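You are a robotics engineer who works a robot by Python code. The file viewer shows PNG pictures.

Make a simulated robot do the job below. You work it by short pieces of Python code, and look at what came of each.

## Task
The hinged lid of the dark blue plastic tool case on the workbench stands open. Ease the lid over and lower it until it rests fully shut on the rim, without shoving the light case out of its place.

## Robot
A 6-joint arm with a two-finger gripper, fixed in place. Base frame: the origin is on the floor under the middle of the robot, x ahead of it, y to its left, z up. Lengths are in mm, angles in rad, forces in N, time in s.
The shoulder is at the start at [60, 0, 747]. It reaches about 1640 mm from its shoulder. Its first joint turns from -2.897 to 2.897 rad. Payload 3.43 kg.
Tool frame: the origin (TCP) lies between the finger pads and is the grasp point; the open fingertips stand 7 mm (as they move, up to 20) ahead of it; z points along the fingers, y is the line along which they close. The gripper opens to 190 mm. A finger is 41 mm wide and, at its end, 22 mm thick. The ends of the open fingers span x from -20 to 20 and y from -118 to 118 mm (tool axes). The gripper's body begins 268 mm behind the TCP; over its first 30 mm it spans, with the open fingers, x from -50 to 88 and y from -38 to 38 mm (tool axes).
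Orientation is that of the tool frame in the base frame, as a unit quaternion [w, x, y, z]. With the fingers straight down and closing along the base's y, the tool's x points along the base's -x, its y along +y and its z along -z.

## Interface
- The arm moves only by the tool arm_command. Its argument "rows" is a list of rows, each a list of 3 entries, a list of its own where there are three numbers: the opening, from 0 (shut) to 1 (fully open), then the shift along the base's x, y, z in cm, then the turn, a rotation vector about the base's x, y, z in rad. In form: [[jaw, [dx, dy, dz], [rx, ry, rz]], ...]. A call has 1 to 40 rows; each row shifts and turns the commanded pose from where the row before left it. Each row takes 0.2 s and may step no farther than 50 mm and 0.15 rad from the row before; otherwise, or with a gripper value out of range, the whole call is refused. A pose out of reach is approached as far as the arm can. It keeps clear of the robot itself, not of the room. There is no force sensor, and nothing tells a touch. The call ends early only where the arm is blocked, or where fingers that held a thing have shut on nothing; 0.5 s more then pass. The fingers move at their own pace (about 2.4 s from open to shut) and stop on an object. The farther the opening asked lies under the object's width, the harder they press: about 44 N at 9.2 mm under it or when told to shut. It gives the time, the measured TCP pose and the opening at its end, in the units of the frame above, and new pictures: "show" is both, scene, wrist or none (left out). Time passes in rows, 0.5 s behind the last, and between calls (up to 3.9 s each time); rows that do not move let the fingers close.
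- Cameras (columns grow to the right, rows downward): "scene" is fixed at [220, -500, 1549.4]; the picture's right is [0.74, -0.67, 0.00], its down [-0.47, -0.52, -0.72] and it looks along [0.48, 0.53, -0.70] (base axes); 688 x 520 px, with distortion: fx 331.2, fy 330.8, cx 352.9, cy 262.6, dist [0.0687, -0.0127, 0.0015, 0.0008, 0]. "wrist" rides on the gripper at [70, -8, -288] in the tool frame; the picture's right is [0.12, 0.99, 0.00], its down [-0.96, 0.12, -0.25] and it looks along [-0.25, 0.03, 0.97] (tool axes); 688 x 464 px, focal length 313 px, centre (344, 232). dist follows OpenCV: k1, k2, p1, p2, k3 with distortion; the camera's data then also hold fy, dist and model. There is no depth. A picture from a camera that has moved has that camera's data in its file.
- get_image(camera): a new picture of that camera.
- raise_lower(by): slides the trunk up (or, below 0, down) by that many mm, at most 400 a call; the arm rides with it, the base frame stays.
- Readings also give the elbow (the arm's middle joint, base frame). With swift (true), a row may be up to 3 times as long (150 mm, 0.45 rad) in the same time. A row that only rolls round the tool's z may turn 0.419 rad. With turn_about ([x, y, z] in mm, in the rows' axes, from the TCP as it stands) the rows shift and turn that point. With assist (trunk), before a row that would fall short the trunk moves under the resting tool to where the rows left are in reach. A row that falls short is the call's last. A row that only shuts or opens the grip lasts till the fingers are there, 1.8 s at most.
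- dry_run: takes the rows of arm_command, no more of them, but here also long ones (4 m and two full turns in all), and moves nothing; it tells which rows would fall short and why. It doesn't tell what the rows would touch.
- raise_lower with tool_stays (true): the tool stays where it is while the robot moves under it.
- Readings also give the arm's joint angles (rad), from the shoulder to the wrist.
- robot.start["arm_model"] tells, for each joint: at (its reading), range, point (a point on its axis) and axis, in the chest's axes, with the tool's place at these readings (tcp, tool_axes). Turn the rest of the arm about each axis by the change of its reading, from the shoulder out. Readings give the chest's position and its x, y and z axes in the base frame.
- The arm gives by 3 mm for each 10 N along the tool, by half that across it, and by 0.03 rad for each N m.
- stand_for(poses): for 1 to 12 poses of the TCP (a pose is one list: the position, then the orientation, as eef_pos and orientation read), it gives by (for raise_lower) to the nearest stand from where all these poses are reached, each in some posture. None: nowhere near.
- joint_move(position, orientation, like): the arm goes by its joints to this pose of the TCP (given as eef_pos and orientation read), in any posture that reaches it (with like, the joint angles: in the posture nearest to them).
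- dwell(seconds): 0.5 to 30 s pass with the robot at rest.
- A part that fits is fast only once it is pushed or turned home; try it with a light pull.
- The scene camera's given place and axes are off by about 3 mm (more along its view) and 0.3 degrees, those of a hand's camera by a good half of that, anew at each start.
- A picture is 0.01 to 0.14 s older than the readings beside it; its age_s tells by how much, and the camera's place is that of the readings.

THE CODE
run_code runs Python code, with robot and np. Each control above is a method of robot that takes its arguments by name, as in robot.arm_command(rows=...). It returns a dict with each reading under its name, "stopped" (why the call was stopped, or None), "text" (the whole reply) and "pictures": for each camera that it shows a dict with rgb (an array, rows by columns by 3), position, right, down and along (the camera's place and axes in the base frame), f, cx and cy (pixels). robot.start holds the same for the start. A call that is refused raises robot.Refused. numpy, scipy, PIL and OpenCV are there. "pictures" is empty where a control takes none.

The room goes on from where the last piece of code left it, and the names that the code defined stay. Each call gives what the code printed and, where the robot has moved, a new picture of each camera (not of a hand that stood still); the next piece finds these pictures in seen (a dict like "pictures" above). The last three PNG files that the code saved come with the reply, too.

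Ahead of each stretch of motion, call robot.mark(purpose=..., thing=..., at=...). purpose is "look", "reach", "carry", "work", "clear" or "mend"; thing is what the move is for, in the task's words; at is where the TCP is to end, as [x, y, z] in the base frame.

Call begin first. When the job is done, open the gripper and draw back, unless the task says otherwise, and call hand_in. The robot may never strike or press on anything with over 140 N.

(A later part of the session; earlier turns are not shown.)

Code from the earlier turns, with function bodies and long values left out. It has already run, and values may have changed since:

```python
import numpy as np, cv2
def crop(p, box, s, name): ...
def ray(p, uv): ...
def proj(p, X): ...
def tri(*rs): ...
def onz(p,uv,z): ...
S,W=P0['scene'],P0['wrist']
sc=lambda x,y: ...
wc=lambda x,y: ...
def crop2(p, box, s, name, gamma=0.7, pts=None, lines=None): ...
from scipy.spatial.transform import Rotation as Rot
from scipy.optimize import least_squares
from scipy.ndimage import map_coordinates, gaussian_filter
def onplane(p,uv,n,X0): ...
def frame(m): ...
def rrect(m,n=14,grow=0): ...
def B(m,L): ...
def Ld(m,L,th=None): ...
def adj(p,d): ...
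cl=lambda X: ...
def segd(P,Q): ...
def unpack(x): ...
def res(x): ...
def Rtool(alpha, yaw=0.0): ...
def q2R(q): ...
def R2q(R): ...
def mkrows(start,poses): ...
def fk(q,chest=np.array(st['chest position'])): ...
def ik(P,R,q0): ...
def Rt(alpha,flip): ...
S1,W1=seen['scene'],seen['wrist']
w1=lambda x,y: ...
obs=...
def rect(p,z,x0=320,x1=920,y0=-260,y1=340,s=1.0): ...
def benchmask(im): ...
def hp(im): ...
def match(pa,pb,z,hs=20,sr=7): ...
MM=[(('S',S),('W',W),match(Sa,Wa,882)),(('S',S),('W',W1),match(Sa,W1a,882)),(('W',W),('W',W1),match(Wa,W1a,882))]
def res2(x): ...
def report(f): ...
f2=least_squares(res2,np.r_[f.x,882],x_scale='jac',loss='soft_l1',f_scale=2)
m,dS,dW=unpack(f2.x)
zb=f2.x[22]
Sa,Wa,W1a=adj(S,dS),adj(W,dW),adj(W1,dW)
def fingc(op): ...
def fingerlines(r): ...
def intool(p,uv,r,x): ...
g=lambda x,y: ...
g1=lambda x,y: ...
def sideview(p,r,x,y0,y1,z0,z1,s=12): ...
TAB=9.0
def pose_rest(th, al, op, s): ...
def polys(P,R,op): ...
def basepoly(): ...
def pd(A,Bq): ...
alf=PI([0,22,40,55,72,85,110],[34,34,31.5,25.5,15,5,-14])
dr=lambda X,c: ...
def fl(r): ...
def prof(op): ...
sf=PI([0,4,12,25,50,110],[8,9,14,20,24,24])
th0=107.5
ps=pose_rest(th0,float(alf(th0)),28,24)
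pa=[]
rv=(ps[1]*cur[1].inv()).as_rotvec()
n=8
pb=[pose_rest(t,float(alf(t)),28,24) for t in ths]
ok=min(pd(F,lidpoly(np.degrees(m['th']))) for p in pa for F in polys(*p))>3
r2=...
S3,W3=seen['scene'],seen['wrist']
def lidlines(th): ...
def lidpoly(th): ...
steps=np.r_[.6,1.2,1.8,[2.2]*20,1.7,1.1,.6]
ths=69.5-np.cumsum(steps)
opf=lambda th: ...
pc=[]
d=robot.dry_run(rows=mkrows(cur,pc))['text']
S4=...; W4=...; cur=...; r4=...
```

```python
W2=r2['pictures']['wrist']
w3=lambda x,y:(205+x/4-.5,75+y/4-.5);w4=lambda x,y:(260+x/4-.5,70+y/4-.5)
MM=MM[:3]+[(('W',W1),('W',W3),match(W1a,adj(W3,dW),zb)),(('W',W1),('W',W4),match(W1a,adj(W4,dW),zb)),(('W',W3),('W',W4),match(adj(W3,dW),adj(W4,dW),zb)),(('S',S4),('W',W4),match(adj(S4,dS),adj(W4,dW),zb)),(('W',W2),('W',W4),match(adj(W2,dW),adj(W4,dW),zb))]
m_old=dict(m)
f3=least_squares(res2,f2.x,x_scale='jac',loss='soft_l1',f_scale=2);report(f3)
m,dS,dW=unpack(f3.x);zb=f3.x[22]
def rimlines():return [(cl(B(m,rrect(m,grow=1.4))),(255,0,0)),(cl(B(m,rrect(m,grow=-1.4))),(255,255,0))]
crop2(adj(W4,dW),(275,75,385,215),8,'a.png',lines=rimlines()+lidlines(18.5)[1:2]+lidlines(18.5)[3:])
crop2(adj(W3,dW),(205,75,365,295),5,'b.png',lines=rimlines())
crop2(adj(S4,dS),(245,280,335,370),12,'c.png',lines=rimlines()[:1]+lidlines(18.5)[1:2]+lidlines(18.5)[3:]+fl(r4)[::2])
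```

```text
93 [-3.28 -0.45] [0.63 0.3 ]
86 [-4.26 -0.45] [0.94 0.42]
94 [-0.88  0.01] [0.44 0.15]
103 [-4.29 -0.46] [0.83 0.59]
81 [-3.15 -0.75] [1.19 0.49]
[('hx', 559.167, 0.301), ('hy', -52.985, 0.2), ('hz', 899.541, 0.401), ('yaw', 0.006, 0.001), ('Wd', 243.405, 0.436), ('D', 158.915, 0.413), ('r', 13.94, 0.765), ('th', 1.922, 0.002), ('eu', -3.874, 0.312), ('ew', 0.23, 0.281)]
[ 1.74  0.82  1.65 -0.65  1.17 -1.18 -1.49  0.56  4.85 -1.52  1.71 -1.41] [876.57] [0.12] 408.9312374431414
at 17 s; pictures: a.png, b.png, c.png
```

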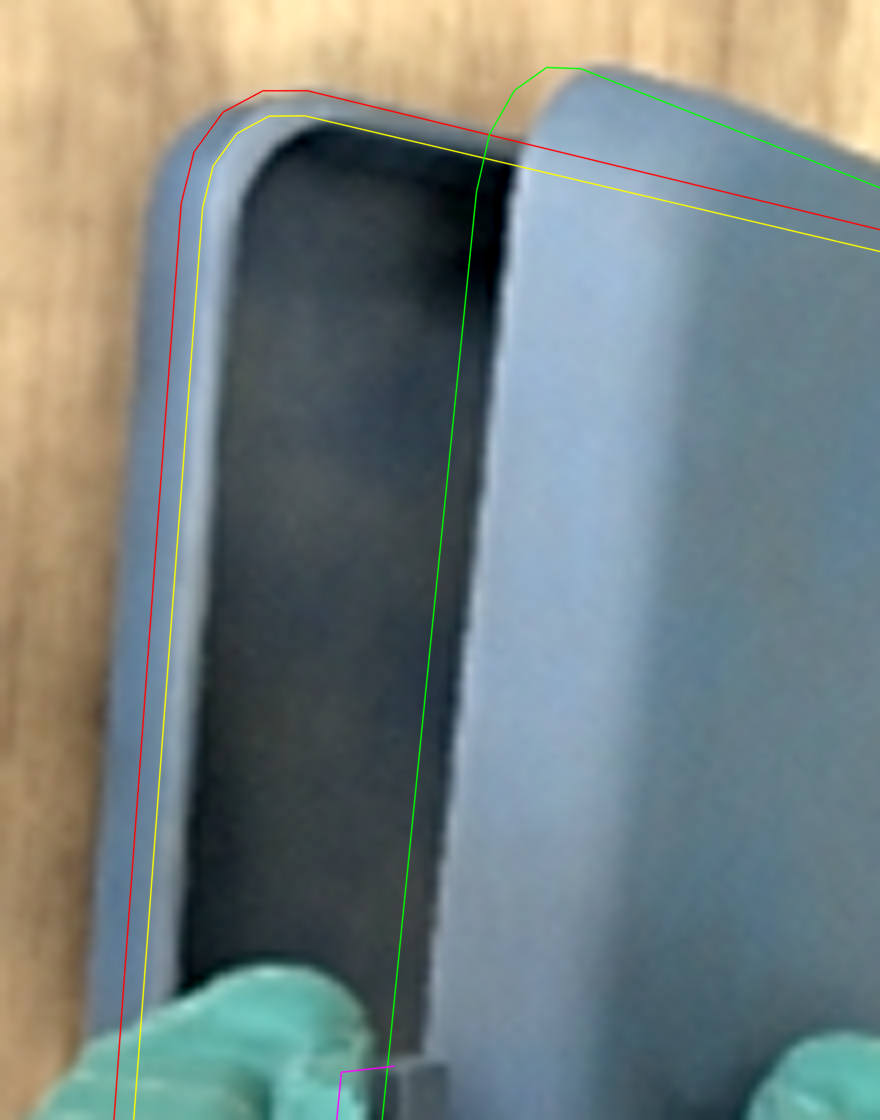

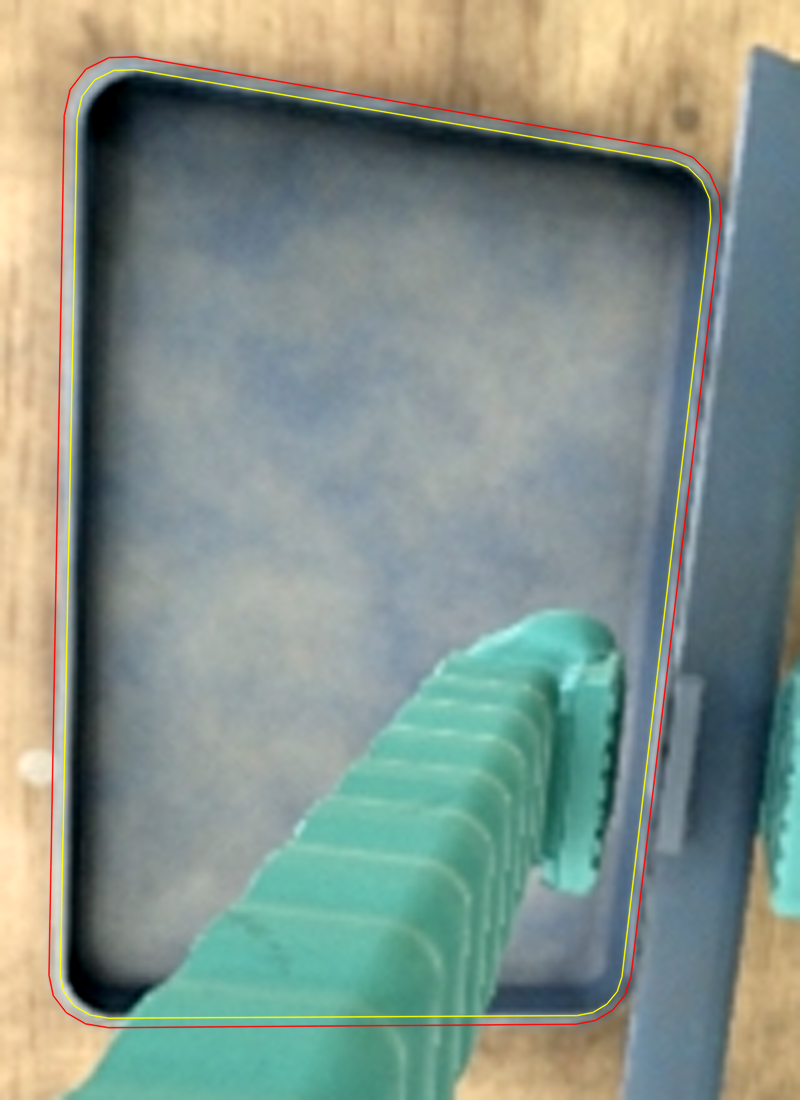

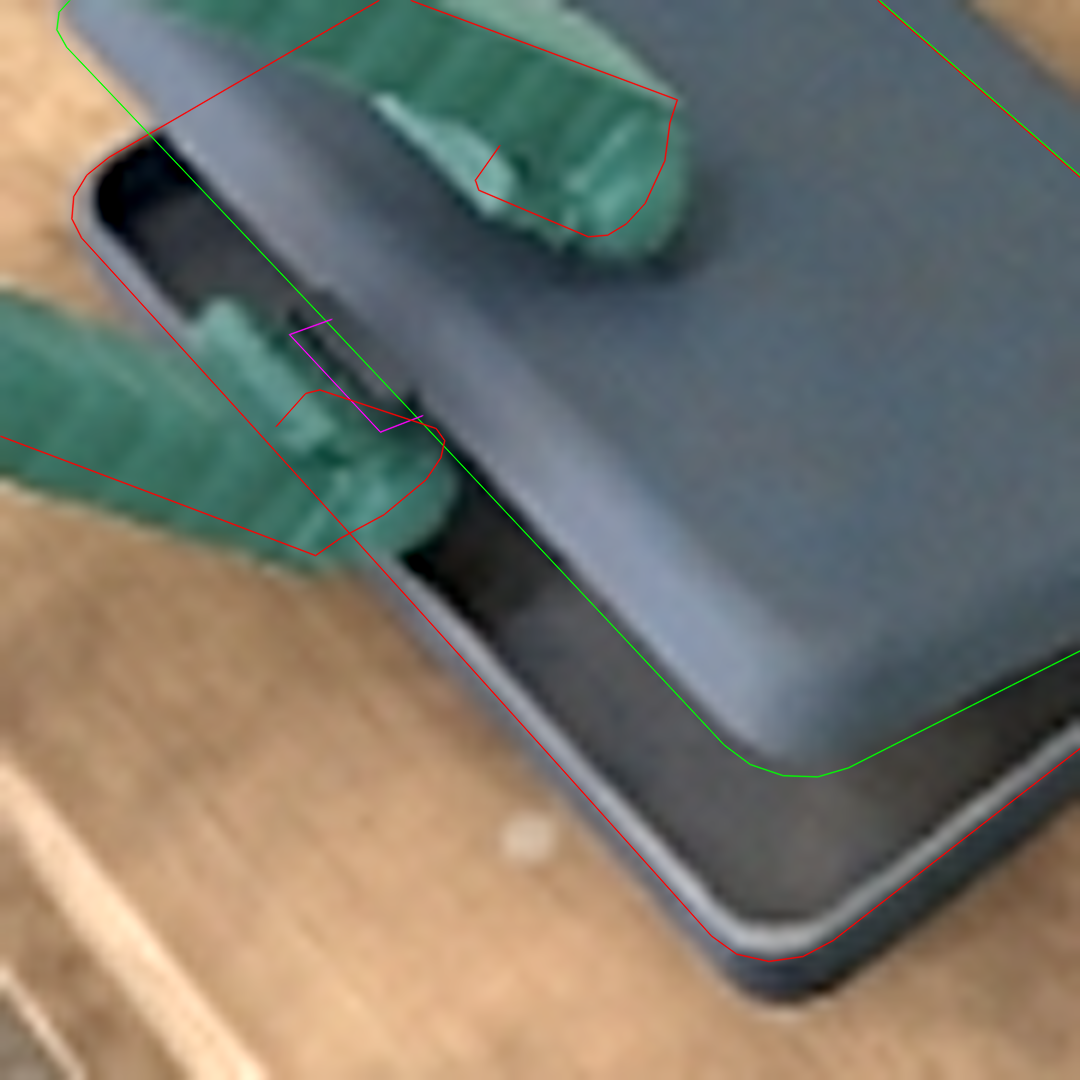

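```python
m,dS,dW=unpack(f2.x);zb=f2.x[22]
def avg(cam,n=4):
    ps=[robot.get_image(camera=cam)['pictures'][cam] for _ in range(n)];q=dict(ps[-1]);q['rgb']=np.mean([p['rgb'] for p in ps],0).round().astype(np.uint8);return q
S5,W5=avg('scene'),avg('wrist')
print(W4['position'],W5['position'],W4['along'],W5['along'])
def shift(a,b,box):
    ga=a['rgb'].astype(float).mean(2);gb=b['rgb'].astype(float).mean(2);Y,X=np.mgrid[box[1]:box[3],box[0]:box[2]]
    f=least_squares(lambda x:(map_coordinates(gb,[Y+x[1],X+x[0]],order=3)*x[2]+x[3]-ga[Y,X]).ravel(),[0.01,0.01,1,0],diff_step=1e-2,loss='soft_l1',f_scale=3);return f.x[:2]
for nm,p in (('S3',S3),('S4',S4),('S5',S5)):
    print(nm,'corner',shift(S,p,(299,352,322,367)),'left',shift(S,p,(247,292,257,306)),'bench',shift(S,p,(285,400,325,430)),'cloth',shift(S,p,(255,197,280,212)))
print('W4-W5 lid',shift(W4,W5,(335,80,360,110)),'bench',shift(W4,W5,(440,100,490,160)))
print('px per mm x,y',proj(S,[401,-175,905])-proj(S,[400,-175,905]),proj(S,[400,-174,905])-proj(S,[400,-175,905]))
crop2(adj(S5,dS),(250,278,310,338),18,'a.png',gamma=.5)
crop2(adj(S5,dS),(250,278,310,338),18,'b.png',gamma=.5,lines=lidlines(19)[1:2]+lidlines(19)[3:]+fl(r4))
crop2(adj(W5,dW),(295,190,345,260),15,'c.png',gamma=.4)
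```

```text
[ 255.1   18.3 1202.3] [ 255.1   18.3 1202.3] [ 0.56 -0.25 -0.79] [ 0.56 -0.25 -0.79]
S3 corner [-0.08  0.01] left [-0.   -0.02] bench [-0.03 -0.02] cloth [-12.65   5.43]
S4 corner [ 0.53 -0.31] left [ 0.49 -0.28] bench [-0.02 -0.  ] cloth [ 0.01 -0.  ]
S5 corner [ 0.52 -0.31] left [ 0.49 -0.28] bench [-0.02 -0.01] cloth [0.01 0.  ]
W4-W5 lid [0. 0.] bench [-0. -0.]
px per mm x,y [[ 0.38 -0.29]] [[-0.29 -0.32]]
at 17 s; pictures: a.png, b.png, c.png
```

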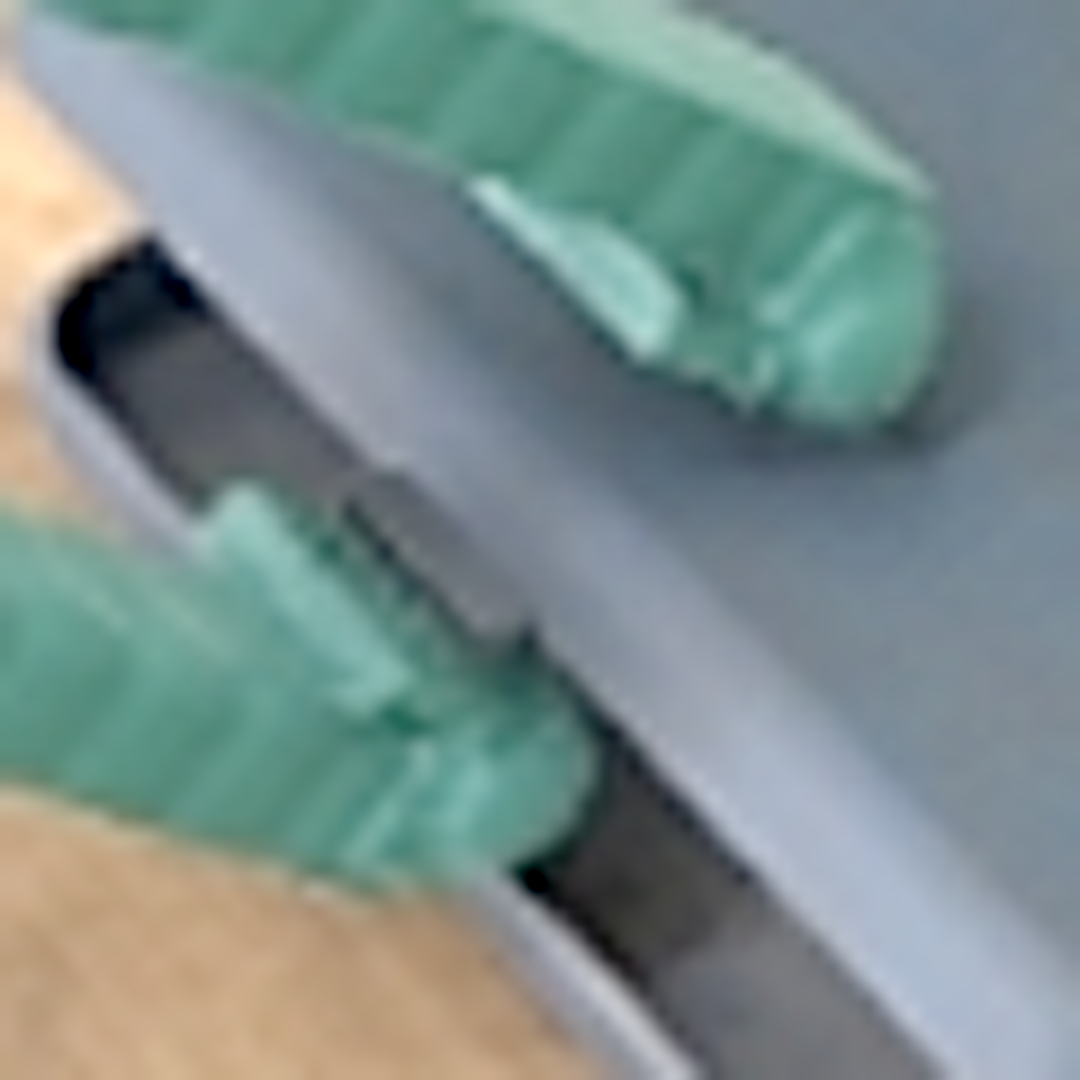

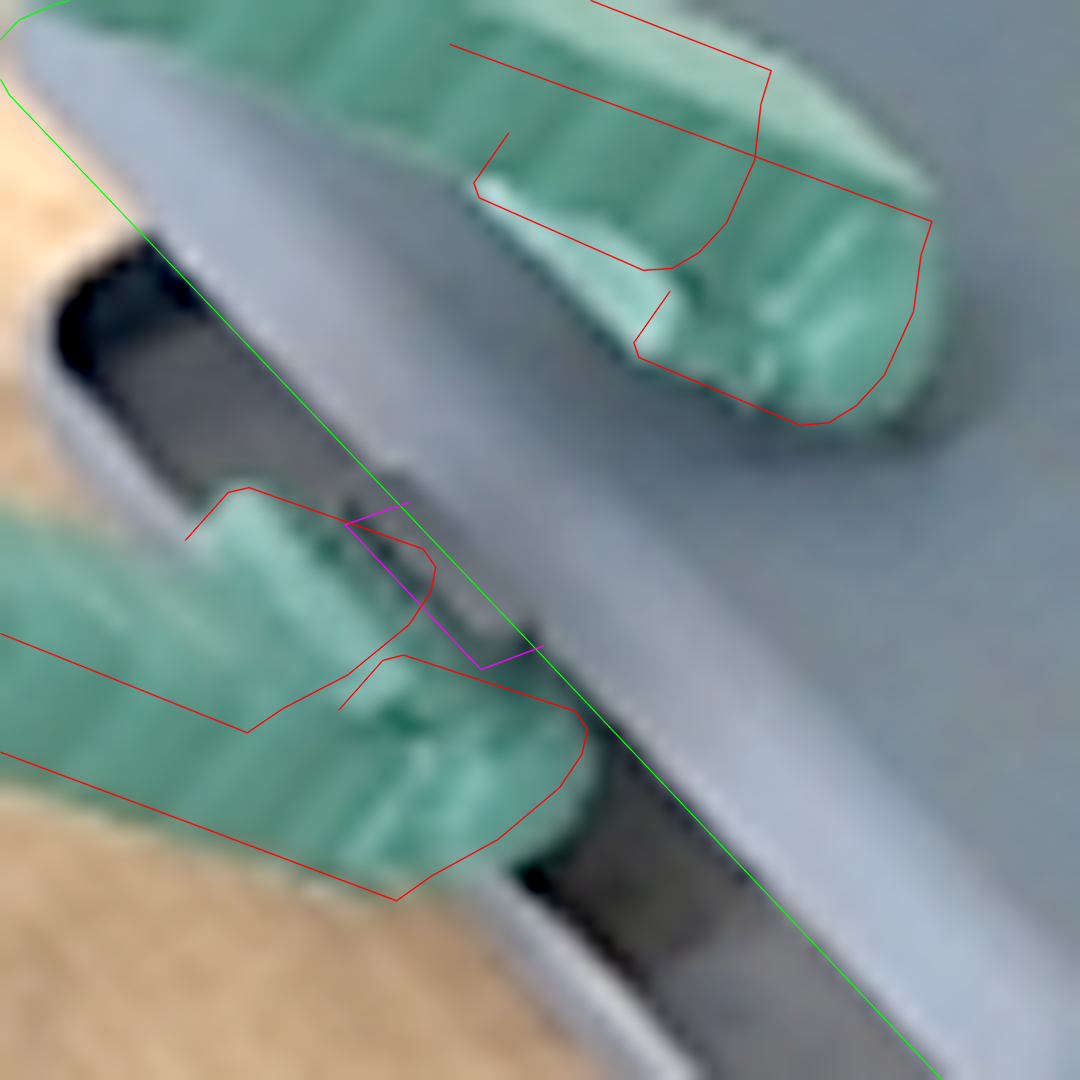

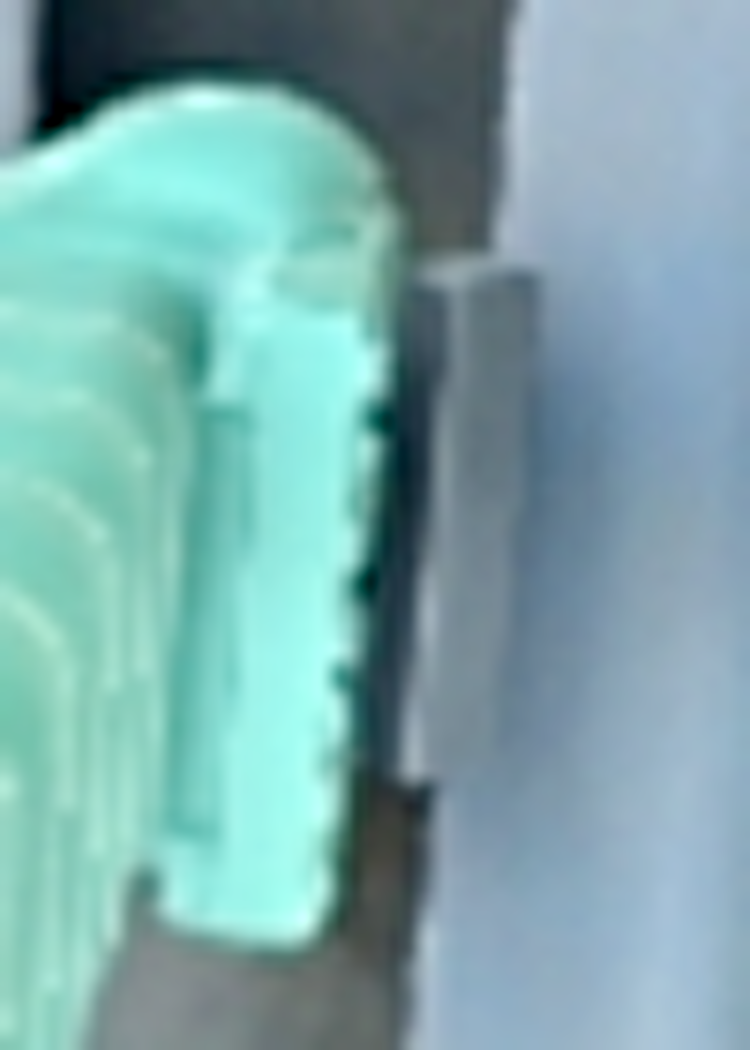

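```python
CS=np.array([1.2,-0.15,0])
def edgepts(p,X,sign,half=3.0,mincon=12):
    g=p['rgb'].astype(float).mean(2);rgb=p['rgb'].astype(int);uv=proj(p,X);out=[]
    for i in range(len(uv)):
        t=uv[(i+1)%len(uv)]-uv[i-1];t/=np.linalg.norm(t);n=np.array([-t[1],t[0]])
        if n@(uv.mean(0)-uv[i])<0:n=-n
        s=np.arange(-half,half+.01,.1);Q=uv[i]+s[:,None]*n
        c=rgb[np.round(Q[:,1]).astype(int),np.round(Q[:,0]).astype(int)]
        if ((c[:,1]-c[:,0]>20)&(c[:,1]>c[:,2])).any() or (c[:,0]-c[:,2]>25).any():continue
        d=sign*np.gradient(map_coordinates(g,[Q[:,1],Q[:,0]],order=3),.1);j=d.argmax()
        if d[j]>mincon and 2<j<len(s)-3:out.append(Q[j])
    return np.array(out)
E=[]
for nm,c,p,sh in (('S','S',S,0),('S','S',S5,1),('W0','W',W,0),('W1','W',W1,0),('W2','W',W2,0),('W3','W',W3,0),('W4','W',W5,1)):
    q=adj(p,dS if c=='S' else dW);X=rrect(m,n=20,grow=-1.5);X=X[X[:,0]>20]
    e=edgepts(q,B(m,X)+sh*CS,-1,half=2.5);E.append((nm,p,sh,'B',e));print(nm,len(e))
    if sh:
        X=rrect(m,n=20,grow=1.5);e=edgepts(q,Ld(m,X,np.radians(18.7))+CS,1,half=2.5,mincon=15)
        fr=proj(q,Ld(m,[[m['D']+1.5,-108,0],[m['D']+1.5,108,0]],np.radians(18.7))+CS);e=e[np.abs(segd(e,fr))<2.5]
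        E.append((nm,p,sh,'L',e));print(' lid',len(e))
vname={id(S):'S',id(S4):'S',id(S5):'S',id(W):'W0',id(W1):'W1',id(W2):'W2',id(W3):'W3',id(W4):'W4',id(W5):'W4'}
sigV=np.array([.6,.6,.6,.002,.002,.002])
def camx(p,x):
    n=vname[id(p)];m_,dS_,dW_=unpack(x)
    if n=='S':q=adj(p,dS_);k=1+.003*x[25];q['f']=p['f']*k;q['fy']=p['fy']*k;return q
    i=int(n[1]);q=adj(p,dW_+sigV*x[27+6*i:33+6*i]);q['f']=p['f']*(1+.003*x[26]);return q
def onzv(q,UV,z):
    UV=np.array(UV,float)
    if 'dist' in q:xy=cv2.undistortPoints(UV[:,None],np.array([[q['f'],0,q['cx']],[0,q['fy'],q['cy']],[0,0,1]]),np.array(q['dist'],float))[:,0]
    else:xy=(UV-[q['cx'],q['cy']])/q['f']
    d=xy[:,:1]*q['right']+xy[:,1:]*q['down']+q['along'];return q['position']+d*((z-q['position'][2])/d[:,2:])
def res3(x):
    mm,_,_=unpack(x);z,t,th4=x[22:25];r=[x[10:22],x[25:],[mm['ew'],(mm['eu']+3)/2,(t-1.5)/.5]]
    for c,p,k,P in obs:r.append(segd(np.array(P),proj(camx(p,x),B(mm,rrect(mm,2)) if k=='B' else Ld(mm,rrect(mm,2))))/.5)
    for (ca,pa_),(cb,pb_),M in MM:r.append(((onzv(camx(pa_,x),[a[0] for a in M],z)-onzv(camx(pb_,x),[a[1] for a in M],z))[:,:2]/.5).ravel())
    for nm,p,sh,k,e in E:
        if len(e):r.append(segd(e,proj(camx(p,x),sh*CS+(B(mm,rrect(mm,2,-t)) if k=='B' else Ld(mm,rrect(mm,2,t),np.radians(th4)))))/.35)
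    return np.concatenate(r)
f4=least_squares(res3,np.r_[f2.x,1.5,18.7,np.zeros(32)],x_scale='jac',loss='soft_l1',f_scale=2,max_nfev=25);report(f4)
m4,_,_=unpack(f4.x);t4=f4.x[23];P4=np.array(r4['eef_pos']);M4=q2R(r4['orientation']).as_matrix()
print('front wall',B(m4,[m4['D']+t4,0,0])+CS)
q=camx(W5,f4.x);th4=np.radians(f4.x[24]);O=Ld(m4,[0,0,0],th4)[0]+CS;A=Ld(m4,np.eye(3),th4)+CS-O
for pt,v in (((412,275),15),((452,280),15),((538,268),15),((358,772),-15),((402,780),-15)):
    X=onplane(q,(295+pt[0]/15-.5,190+pt[1]/15-.5),A[2],O+(0 if pt[0] in(412,358) else 4)*A[2]);print(pt,A@(X-O)-[m4['D']+t4,0,0],(X-P4)@M4)
crop2(camx(S5,f4.x),(250,278,310,338),18,'a.png',gamma=.5,lines=fl(r4))
crop2(q,(295,190,395,265),11,'b.png',lines=fl(r4))
```

```text
S 37
S 36
 lid 17
W0 25
W1 26
W2 47
W3 47
W4 23
 lid 16
[('hx', 560.851, 0.672), ('hy', -51.186, 0.831), ('hz', 906.113, 0.957), ('yaw', 0.001, 0.002), ('Wd', 245.203, 0.776), ('D', 160.671, 0.571), ('r', 16.069, 0.339), ('th', 1.922, 0.003), ('eu', -3.044, 0.336), ('ew', -0.604, 0.292)]
[ 0.47 -0.42  0.29 -0.13  2.09 -0.45  0.05  0.91  0.83 -1.5   0.93  0.43] [881.42   1.63  18.83  -0.76   0.52   0.14   0.31  -0.23  -0.75  -0.8
   0.24  -0.64  -0.06   0.03  -0.12  -0.51  -0.19   0.5    0.13   0.97
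  -0.    -0.07   0.52   0.13  -0.23  -0.8   -0.12   1.2    0.23  -0.13
   0.22   0.23   0.08   1.    -0.49] [0.94 0.16 0.12 0.5  0.45 0.94 0.96 0.85 0.65 0.61 0.47 0.84 0.77 0.61
 0.56 0.58 0.46 0.83 0.79 0.67 0.59 0.6  0.49 0.71 0.65 0.58 0.52 0.56
 0.47 0.86 0.77 0.7  0.55 0.55 0.45] 160.9696111175209
front wall [[399.75 -51.46 906.11]]
(412, 275) [ 7.42 15.   -0.  ] [ 16.31 -20.91  -5.39]
(452, 280) [ 8.48 15.59  4.  ] [ 16.91 -18.38  -8.66]
(538, 268) [ 0.43 15.72  4.  ] [ 17.05 -13.49  -2.25]
(358, 772) [  7.74 -16.3   -0.  ] [-14.99 -21.05  -5.63]
(402, 780) [  8.29 -15.63   4.  ] [-14.32 -18.2   -8.48]
at 17 s; pictures: a.png, b.png
```

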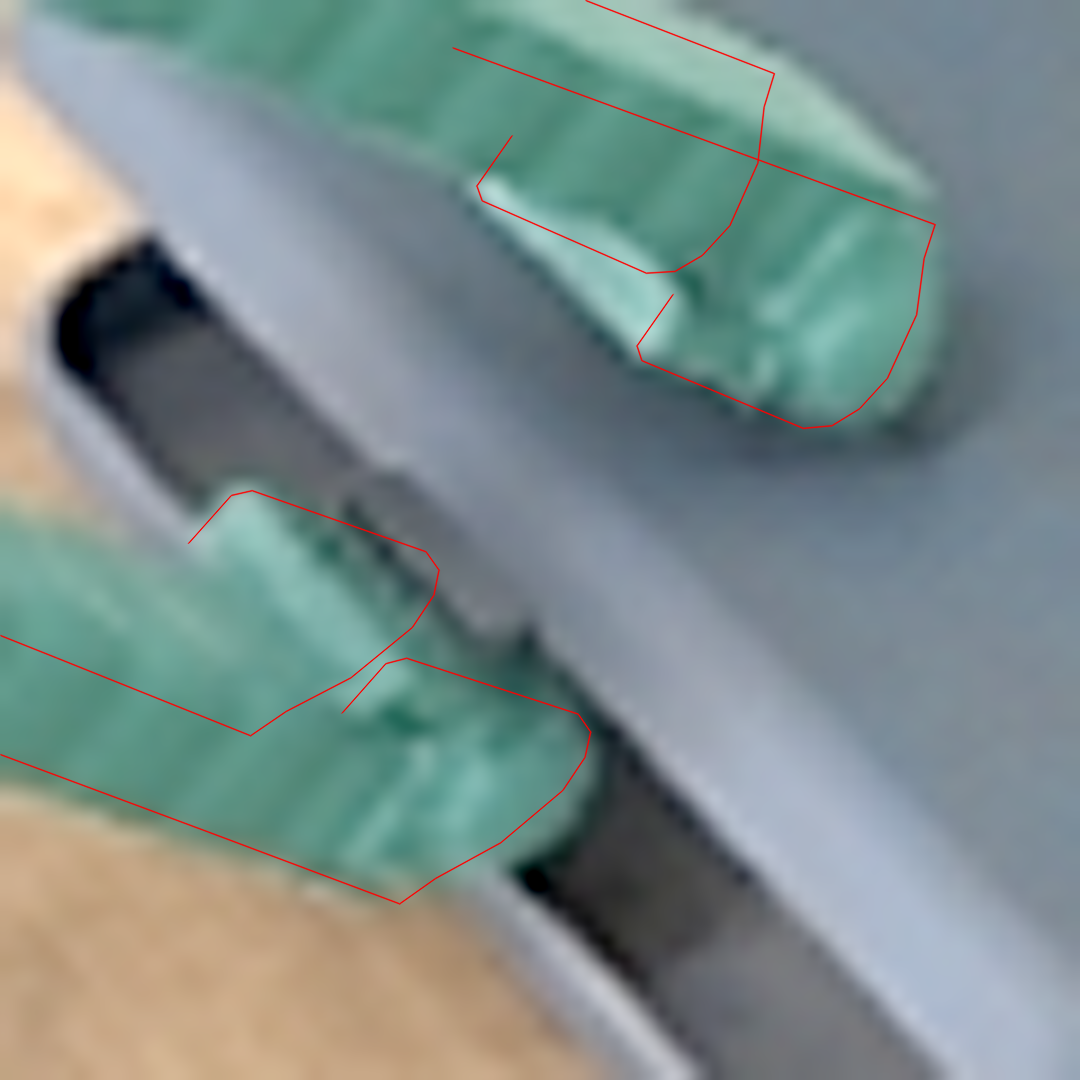

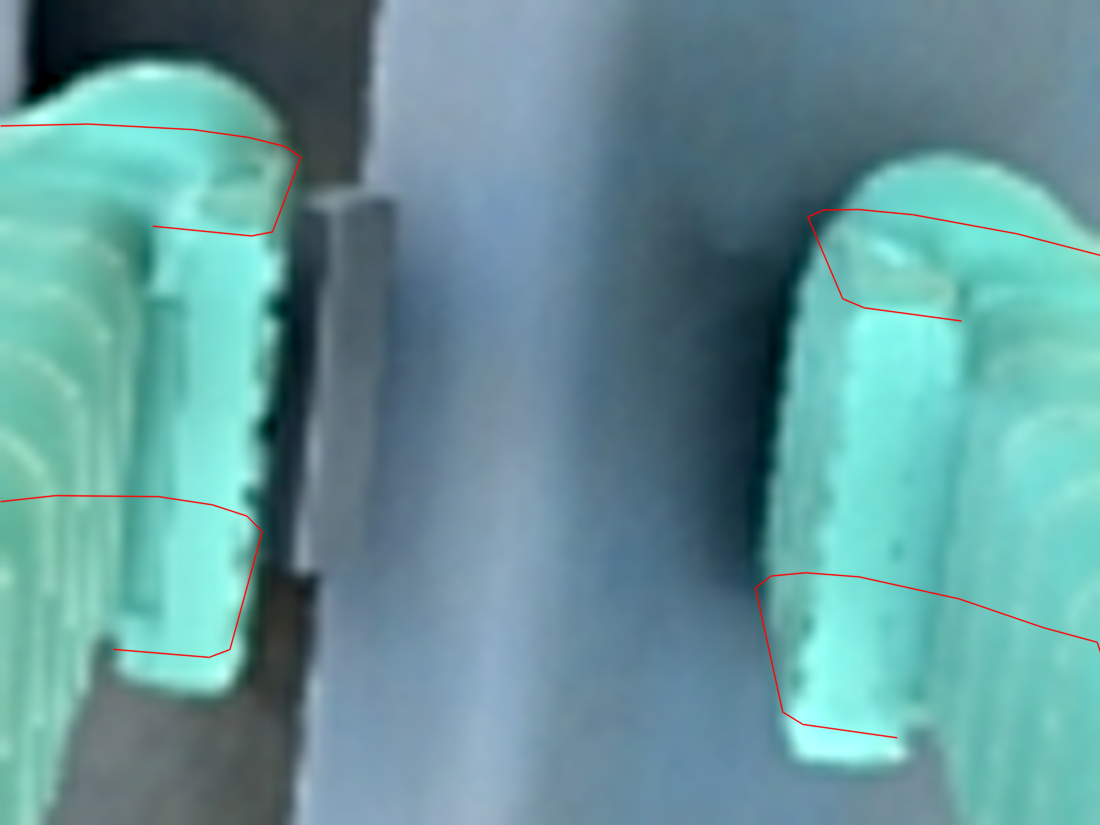

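```python
m=dict(m4);m['hx']+=CS[0];m['hy']=-52.2;zb=f4.x[22];TAB=t4+8.0
def lidpoly(th):
    D=m['D'];return Ld(m,[[-t4,0,0],[D+TAB,0,0],[D+TAB,0,4.2],[D+t4,0,4.2],[D+t4,0,19.5],[-t4,0,19.5]],np.radians(th))
def basepoly():
    D=m['D'];h=zb-m['hz'];return B(m,[[-t4,0,0],[D+t4,0,0],[D+t4,0,h],[-t4,0,h]])
OP=59
ta,sa=least_squares(lambda x:(pose_rest(x[0],34,OP,x[1])[0]-cur[0])[[0,2]],[16,12]).x;print(ta,sa)
steps=np.r_[.1,.2,.3,.4,.6,.8,1.0,1.2,1.3,1.3,1.3,1.2,1.1,1.0,.85,.7,.6,.5,.45,.4,.4];steps*=ta/steps.sum()
ths=ta-np.cumsum(steps);pe=[]
for i,t in enumerate(ths):
    P,R,_=pose_rest(t,34,OP,np.interp(t,[0,5,ta],[7.3,7.6,sa]));F,G=polys(P,R,OP)
    print('%.1f'%t,P,'up %.1f base %.1f bench %.1f'%(pd(G,lidpoly(t)),pd(F,basepoly()),F[:,2].min()-zb))
    pe.append((P,R,min(OP,47+4*i)))
for dv in ([-.4,0,-1.0],[-.8,0,-.6],[-1.2,0,-.2],[-1.6,0,0],[-2,0,0],[-2,0,0],[-1,0,0]):
    pe.append((pe[-1][0]+dv,R,OP))
F,G=polys(*pe[-1]);print(pe[-1][0],pd(G,lidpoly(0)),pd(F,lidpoly(0)),F[:,2].min()-zb)
d=robot.dry_run(rows=mkrows(cur,pe))['text'];print(d)
if 'every row' in d and pd(G,lidpoly(0))>2 and F[:,2].min()-zb>3 and sa>8:
    robot.mark(purpose='work',thing='lid of the dark blue tool case',at=[float(v) for v in pe[-1][0]])
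    r6=robot.arm_command(rows=mkrows(cur,pe),show='both');cur=pe[-1][:2];print(r6['text'],cur[0])
    S6,W6=r6['pictures']['scene'],r6['pictures']['wrist'];vname[id(S6)]='S';vname[id(W6)]='W4'
    crop2(camx(W6,f4.x),(260,60,500,370),4,'a.png')
    crop2(camx(S6,f4.x),(235,235,385,375),7,'b.png')
    crop2(camx(W6,f4.x),(270,70,400,270),6,'c.png',lines=lidlines(0)[1:])
```

```text
14.485473699694088 10.08387236862003
14.4 [421.68 -52.31 967.41] up 17.9 base 22.7 bench 45.7
14.2 [421.51 -52.31 966.91] up 17.8 base 22.2 bench 45.2
13.9 [421.27 -52.31 966.16] up 17.5 base 21.5 bench 44.4
13.6 [420.95 -52.31 965.15] up 17.3 base 20.6 bench 43.4
13.0 [420.48 -52.31 963.65] up 16.9 base 19.2 bench 41.9
12.3 [419.88 -52.31 961.63] up 16.3 base 17.3 bench 39.9
11.3 [419.17 -52.31 959.11] up 15.6 base 15.0 bench 37.4
10.2 [418.37 -52.31 956.06] up 14.8 base 12.4 bench 34.4
9.0 [417.59 -52.31 952.75] up 13.9 base 9.9 bench 31.0
7.8 [416.87 -52.31 949.43] up 13.0 base 7.7 bench 27.7
6.6 [416.23 -52.31 946.1 ] up 12.0 base 5.6 bench 24.4
5.5 [415.71 -52.31 943.01] up 11.2 base 4.0 bench 21.3
4.5 [415.34 -52.31 940.1 ] up 10.3 base 3.2 bench 18.4
3.6 [415.1  -52.31 937.36] up 9.4 base 2.6 bench 15.6
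2.8 [414.94 -52.31 935.03] up 8.7 base 2.8 bench 13.3
2.2 [414.82 -52.31 933.11] up 8.1 base 2.9 bench 11.4
1.6 [414.75 -52.31 931.47] up 7.5 base 3.0 bench 9.8
1.2 [414.69 -52.31 930.1 ] up 7.1 base 3.1 bench 8.4
0.7 [414.65 -52.31 928.86] up 6.7 base 3.1 bench 7.1
0.4 [414.63 -52.31 927.76] up 6.3 base 3.1 bench 6.0
0.0 [414.61 -52.31 926.67] up 6.0 base 3.1 bench 5.0
[405.61 -52.31 924.87] 4.1773681640625 8.561405680358105 3.1511857055454584
every row is in reach
time_s: 23.6
eef_pos: [405.5, -53.0, 926.0]
orientation: [0.208, 0.676, 0.676, 0.206]
opening: 59.2
joint angles: [0.426, -0.641, 0.0, 2.445, 0.321, 0.812, 0.986]
elbow: [-290.4, 158.8, 1340.1]
joints allow a turn about the tool's z of: [2.094, -4.014]
trunk travel left (down, up): [-122.0, 118.0]
chest position: [-0.2, -0.8, 746.5]
chest axes: [[1.0, 0.0, 0.0001], [0.0, 1.0, -0.0002], [-0.0001, 0.0002, 1.0]] [405.61 -52.31 924.87]
at 24 s; pictures: scene, wrist, a.png, b.png, c.png
```

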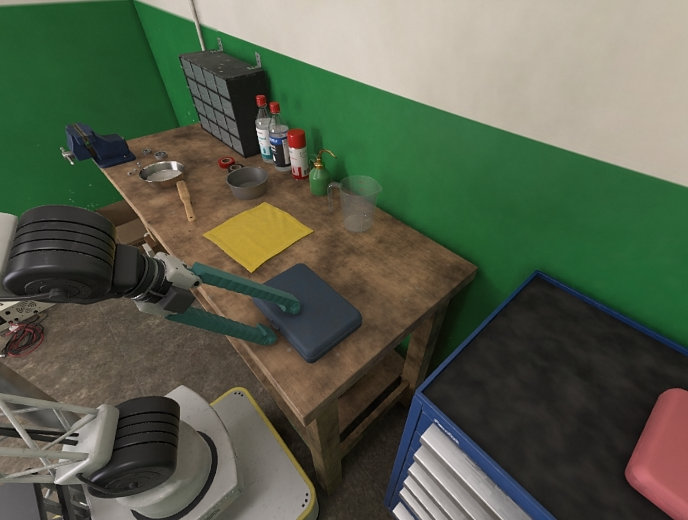

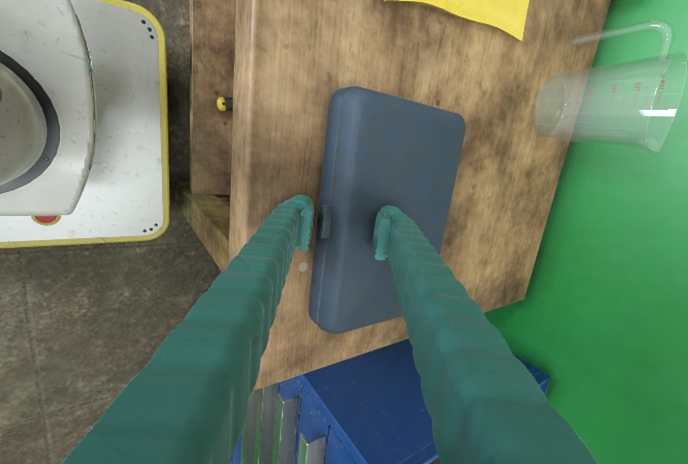

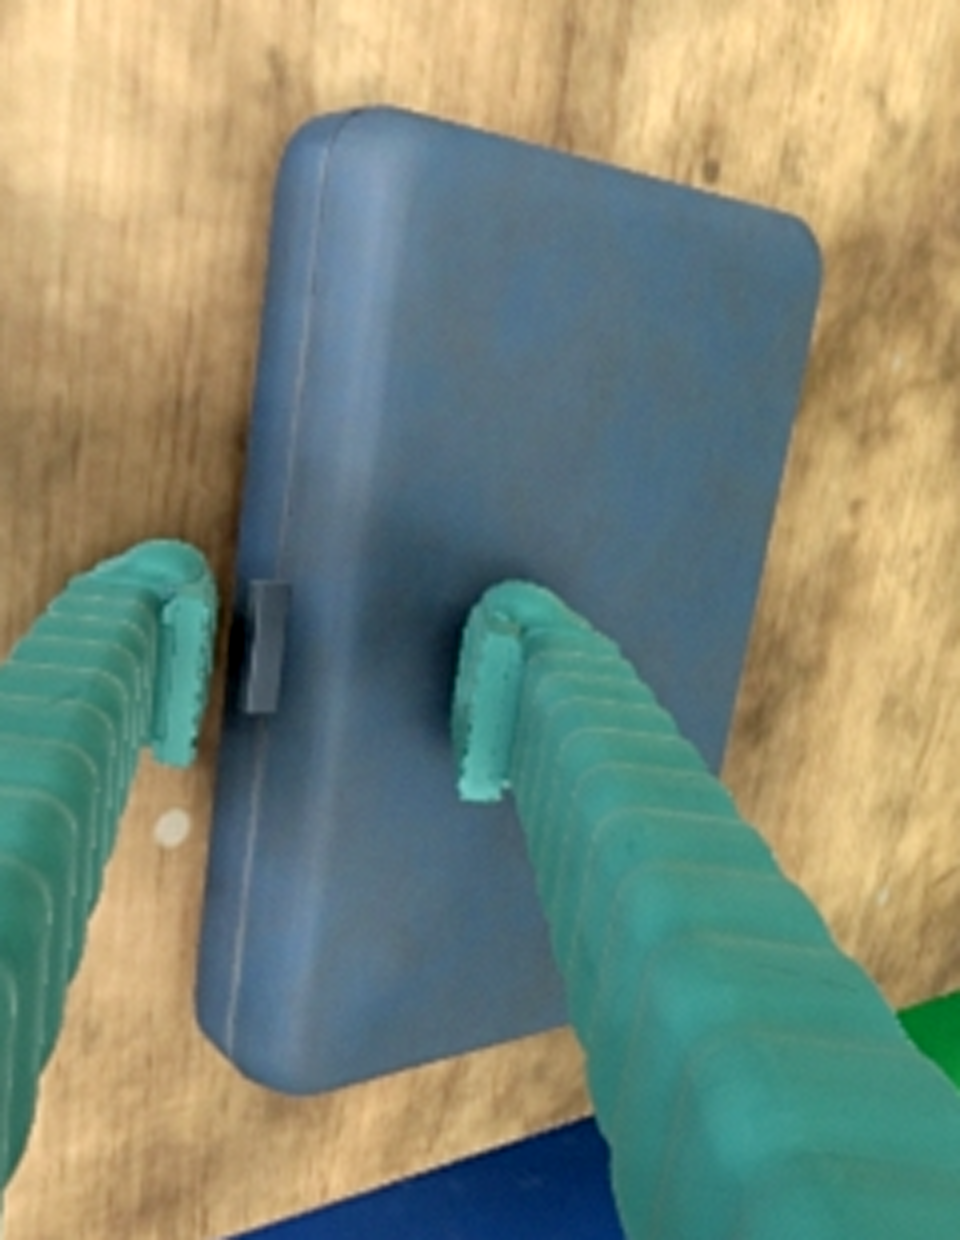

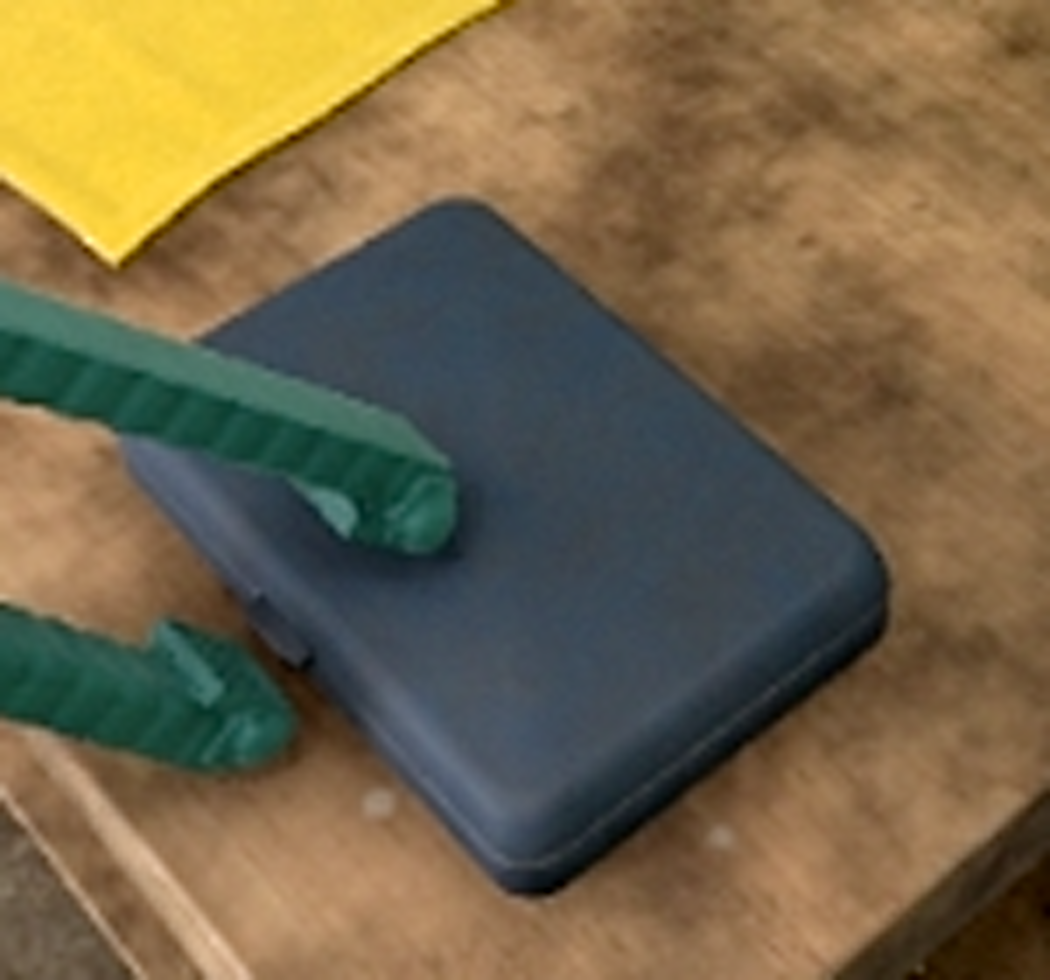

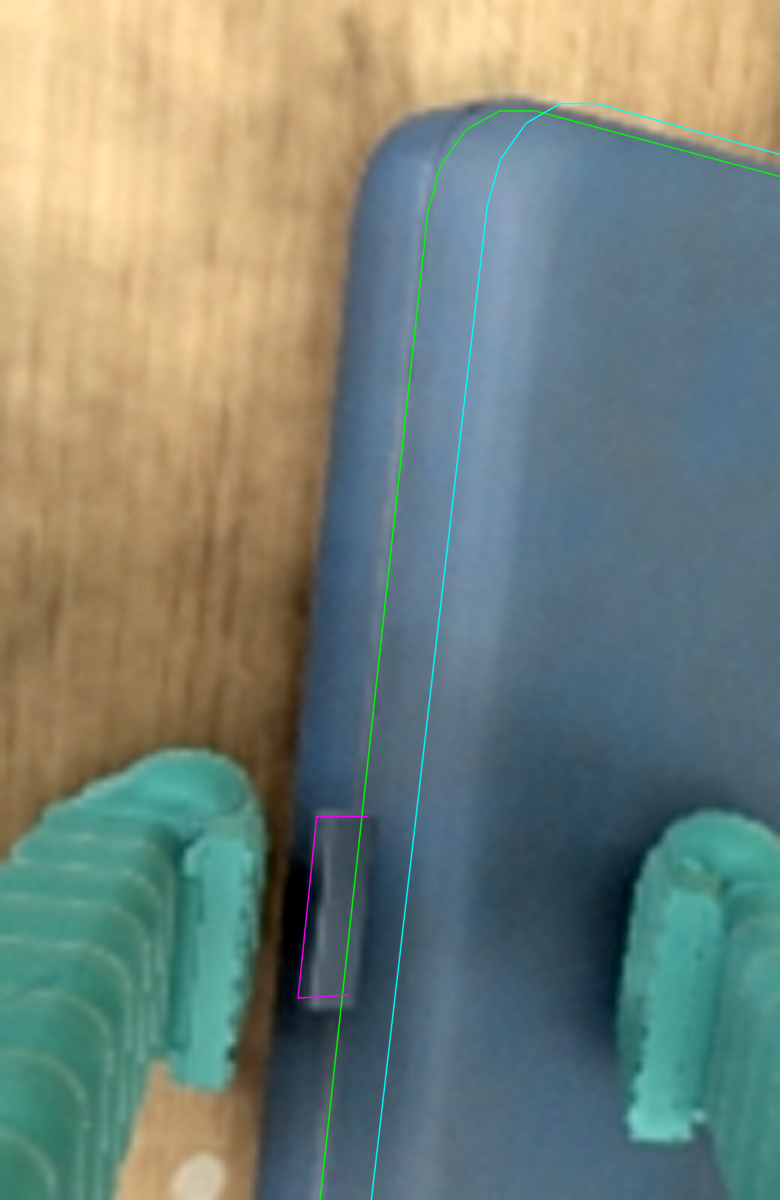

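```python
Pe=np.array([385,-52.3,1110.]);C=cur[0]+[-28,0,55];n=14;pf=[];op=OP
for i in range(1,n+1):
    s=i/n;s=s*s*(3-2*s);P=(1-s)**2*cur[0]+2*s*(1-s)*C+s*s*Pe
    if P[2]>945:op=min(190,op+16)
    pf.append((P,Rtool(np.radians(34-16*s),m['yaw']),op));F,G=polys(*pf[-1])
    print('%.0f/%.0f/%.0f'%(pd(F,lidpoly(0)),pd(G,lidpoly(0)),F[:,2].min()-zb),end=' ')
d=robot.dry_run(rows=mkrows(cur,pf))['text'];print(d)
if 'every row' in d and min(pd(F,lidpoly(0)) for p in pf for F in polys(*p))>3:
    robot.mark(purpose='clear',thing='lid of the dark blue tool case',at=[float(v) for v in Pe])
    r7=robot.arm_command(rows=mkrows(cur,pf),show='both');cur=pf[-1][:2];print(r7['text'])
    S7,W7=r7['pictures']['scene'],r7['pictures']['wrist']
    print('case corner shift px',shift(S,S7,(302,360,318,368)),shift(S5,S7,(302,360,318,368)))
    crop2(S7,(235,235,385,375),7,'a.png')
```

```text
8/6/5 9/10/10 11/17/18 24/32/26 39/49/38 57/69/53 76/91/72 96/115/92 117/139/114 139/163/136 160/185/157 174/199/174 182/209/186 186/212/190 every row is in reach
time_s: 26.7
eef_pos: [384.9, -51.6, 1110.8]
orientation: [0.112, 0.698, 0.698, 0.113]
opening: 189.9
joint angles: [0.265, -0.503, 0.0, 1.939, 0.086, 1.398, 1.304]
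elbow: [-226.9, 77.2, 1390.5]
joints allow a turn about the tool's z of: [1.571, -4.189]
trunk travel left (down, up): [-122.0, 118.0]
chest position: [-0.1, -0.8, 746.5]
chest axes: [[1.0, 0.0, -0.0001], [0.0, 1.0, -0.0001], [0.0001, 0.0001, 1.0]]
case corner shift px [ 0.92 -0.66] [ 0.38 -0.31]
at 27 s; pictures: scene, wrist, a.png
```

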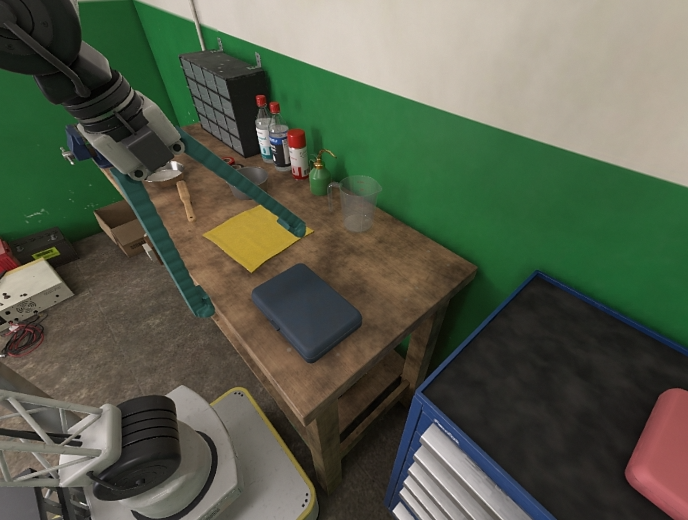

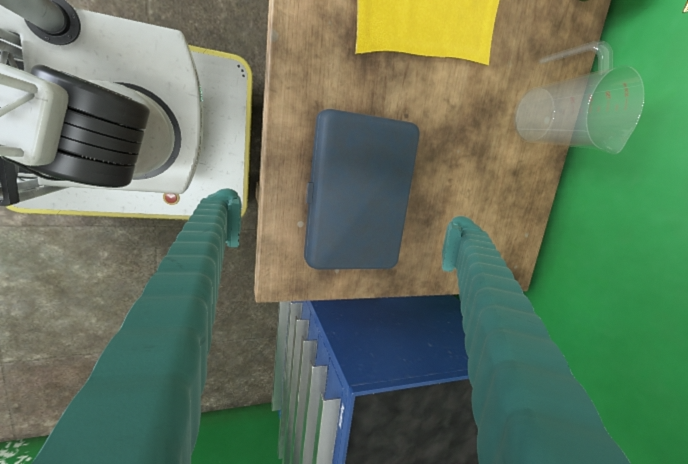

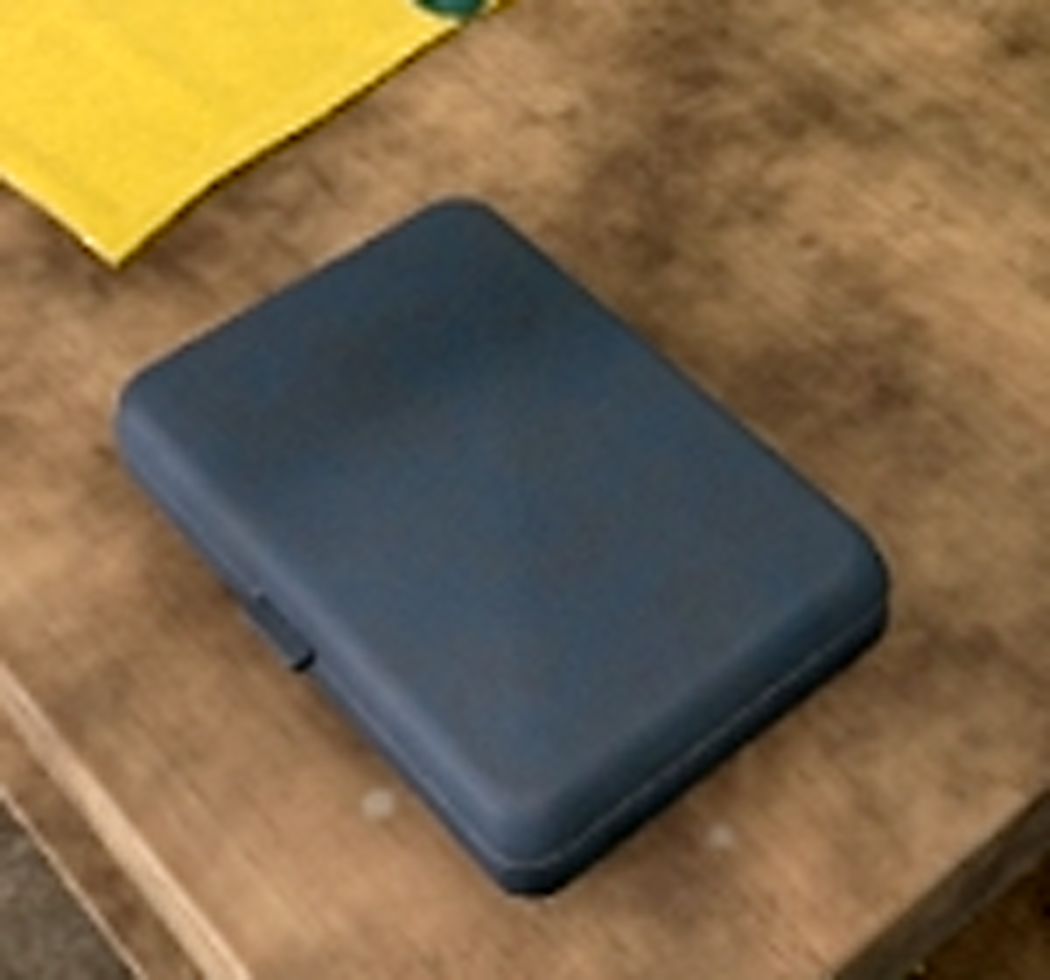

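Request:
hand_in()

```text
Handed in.
```

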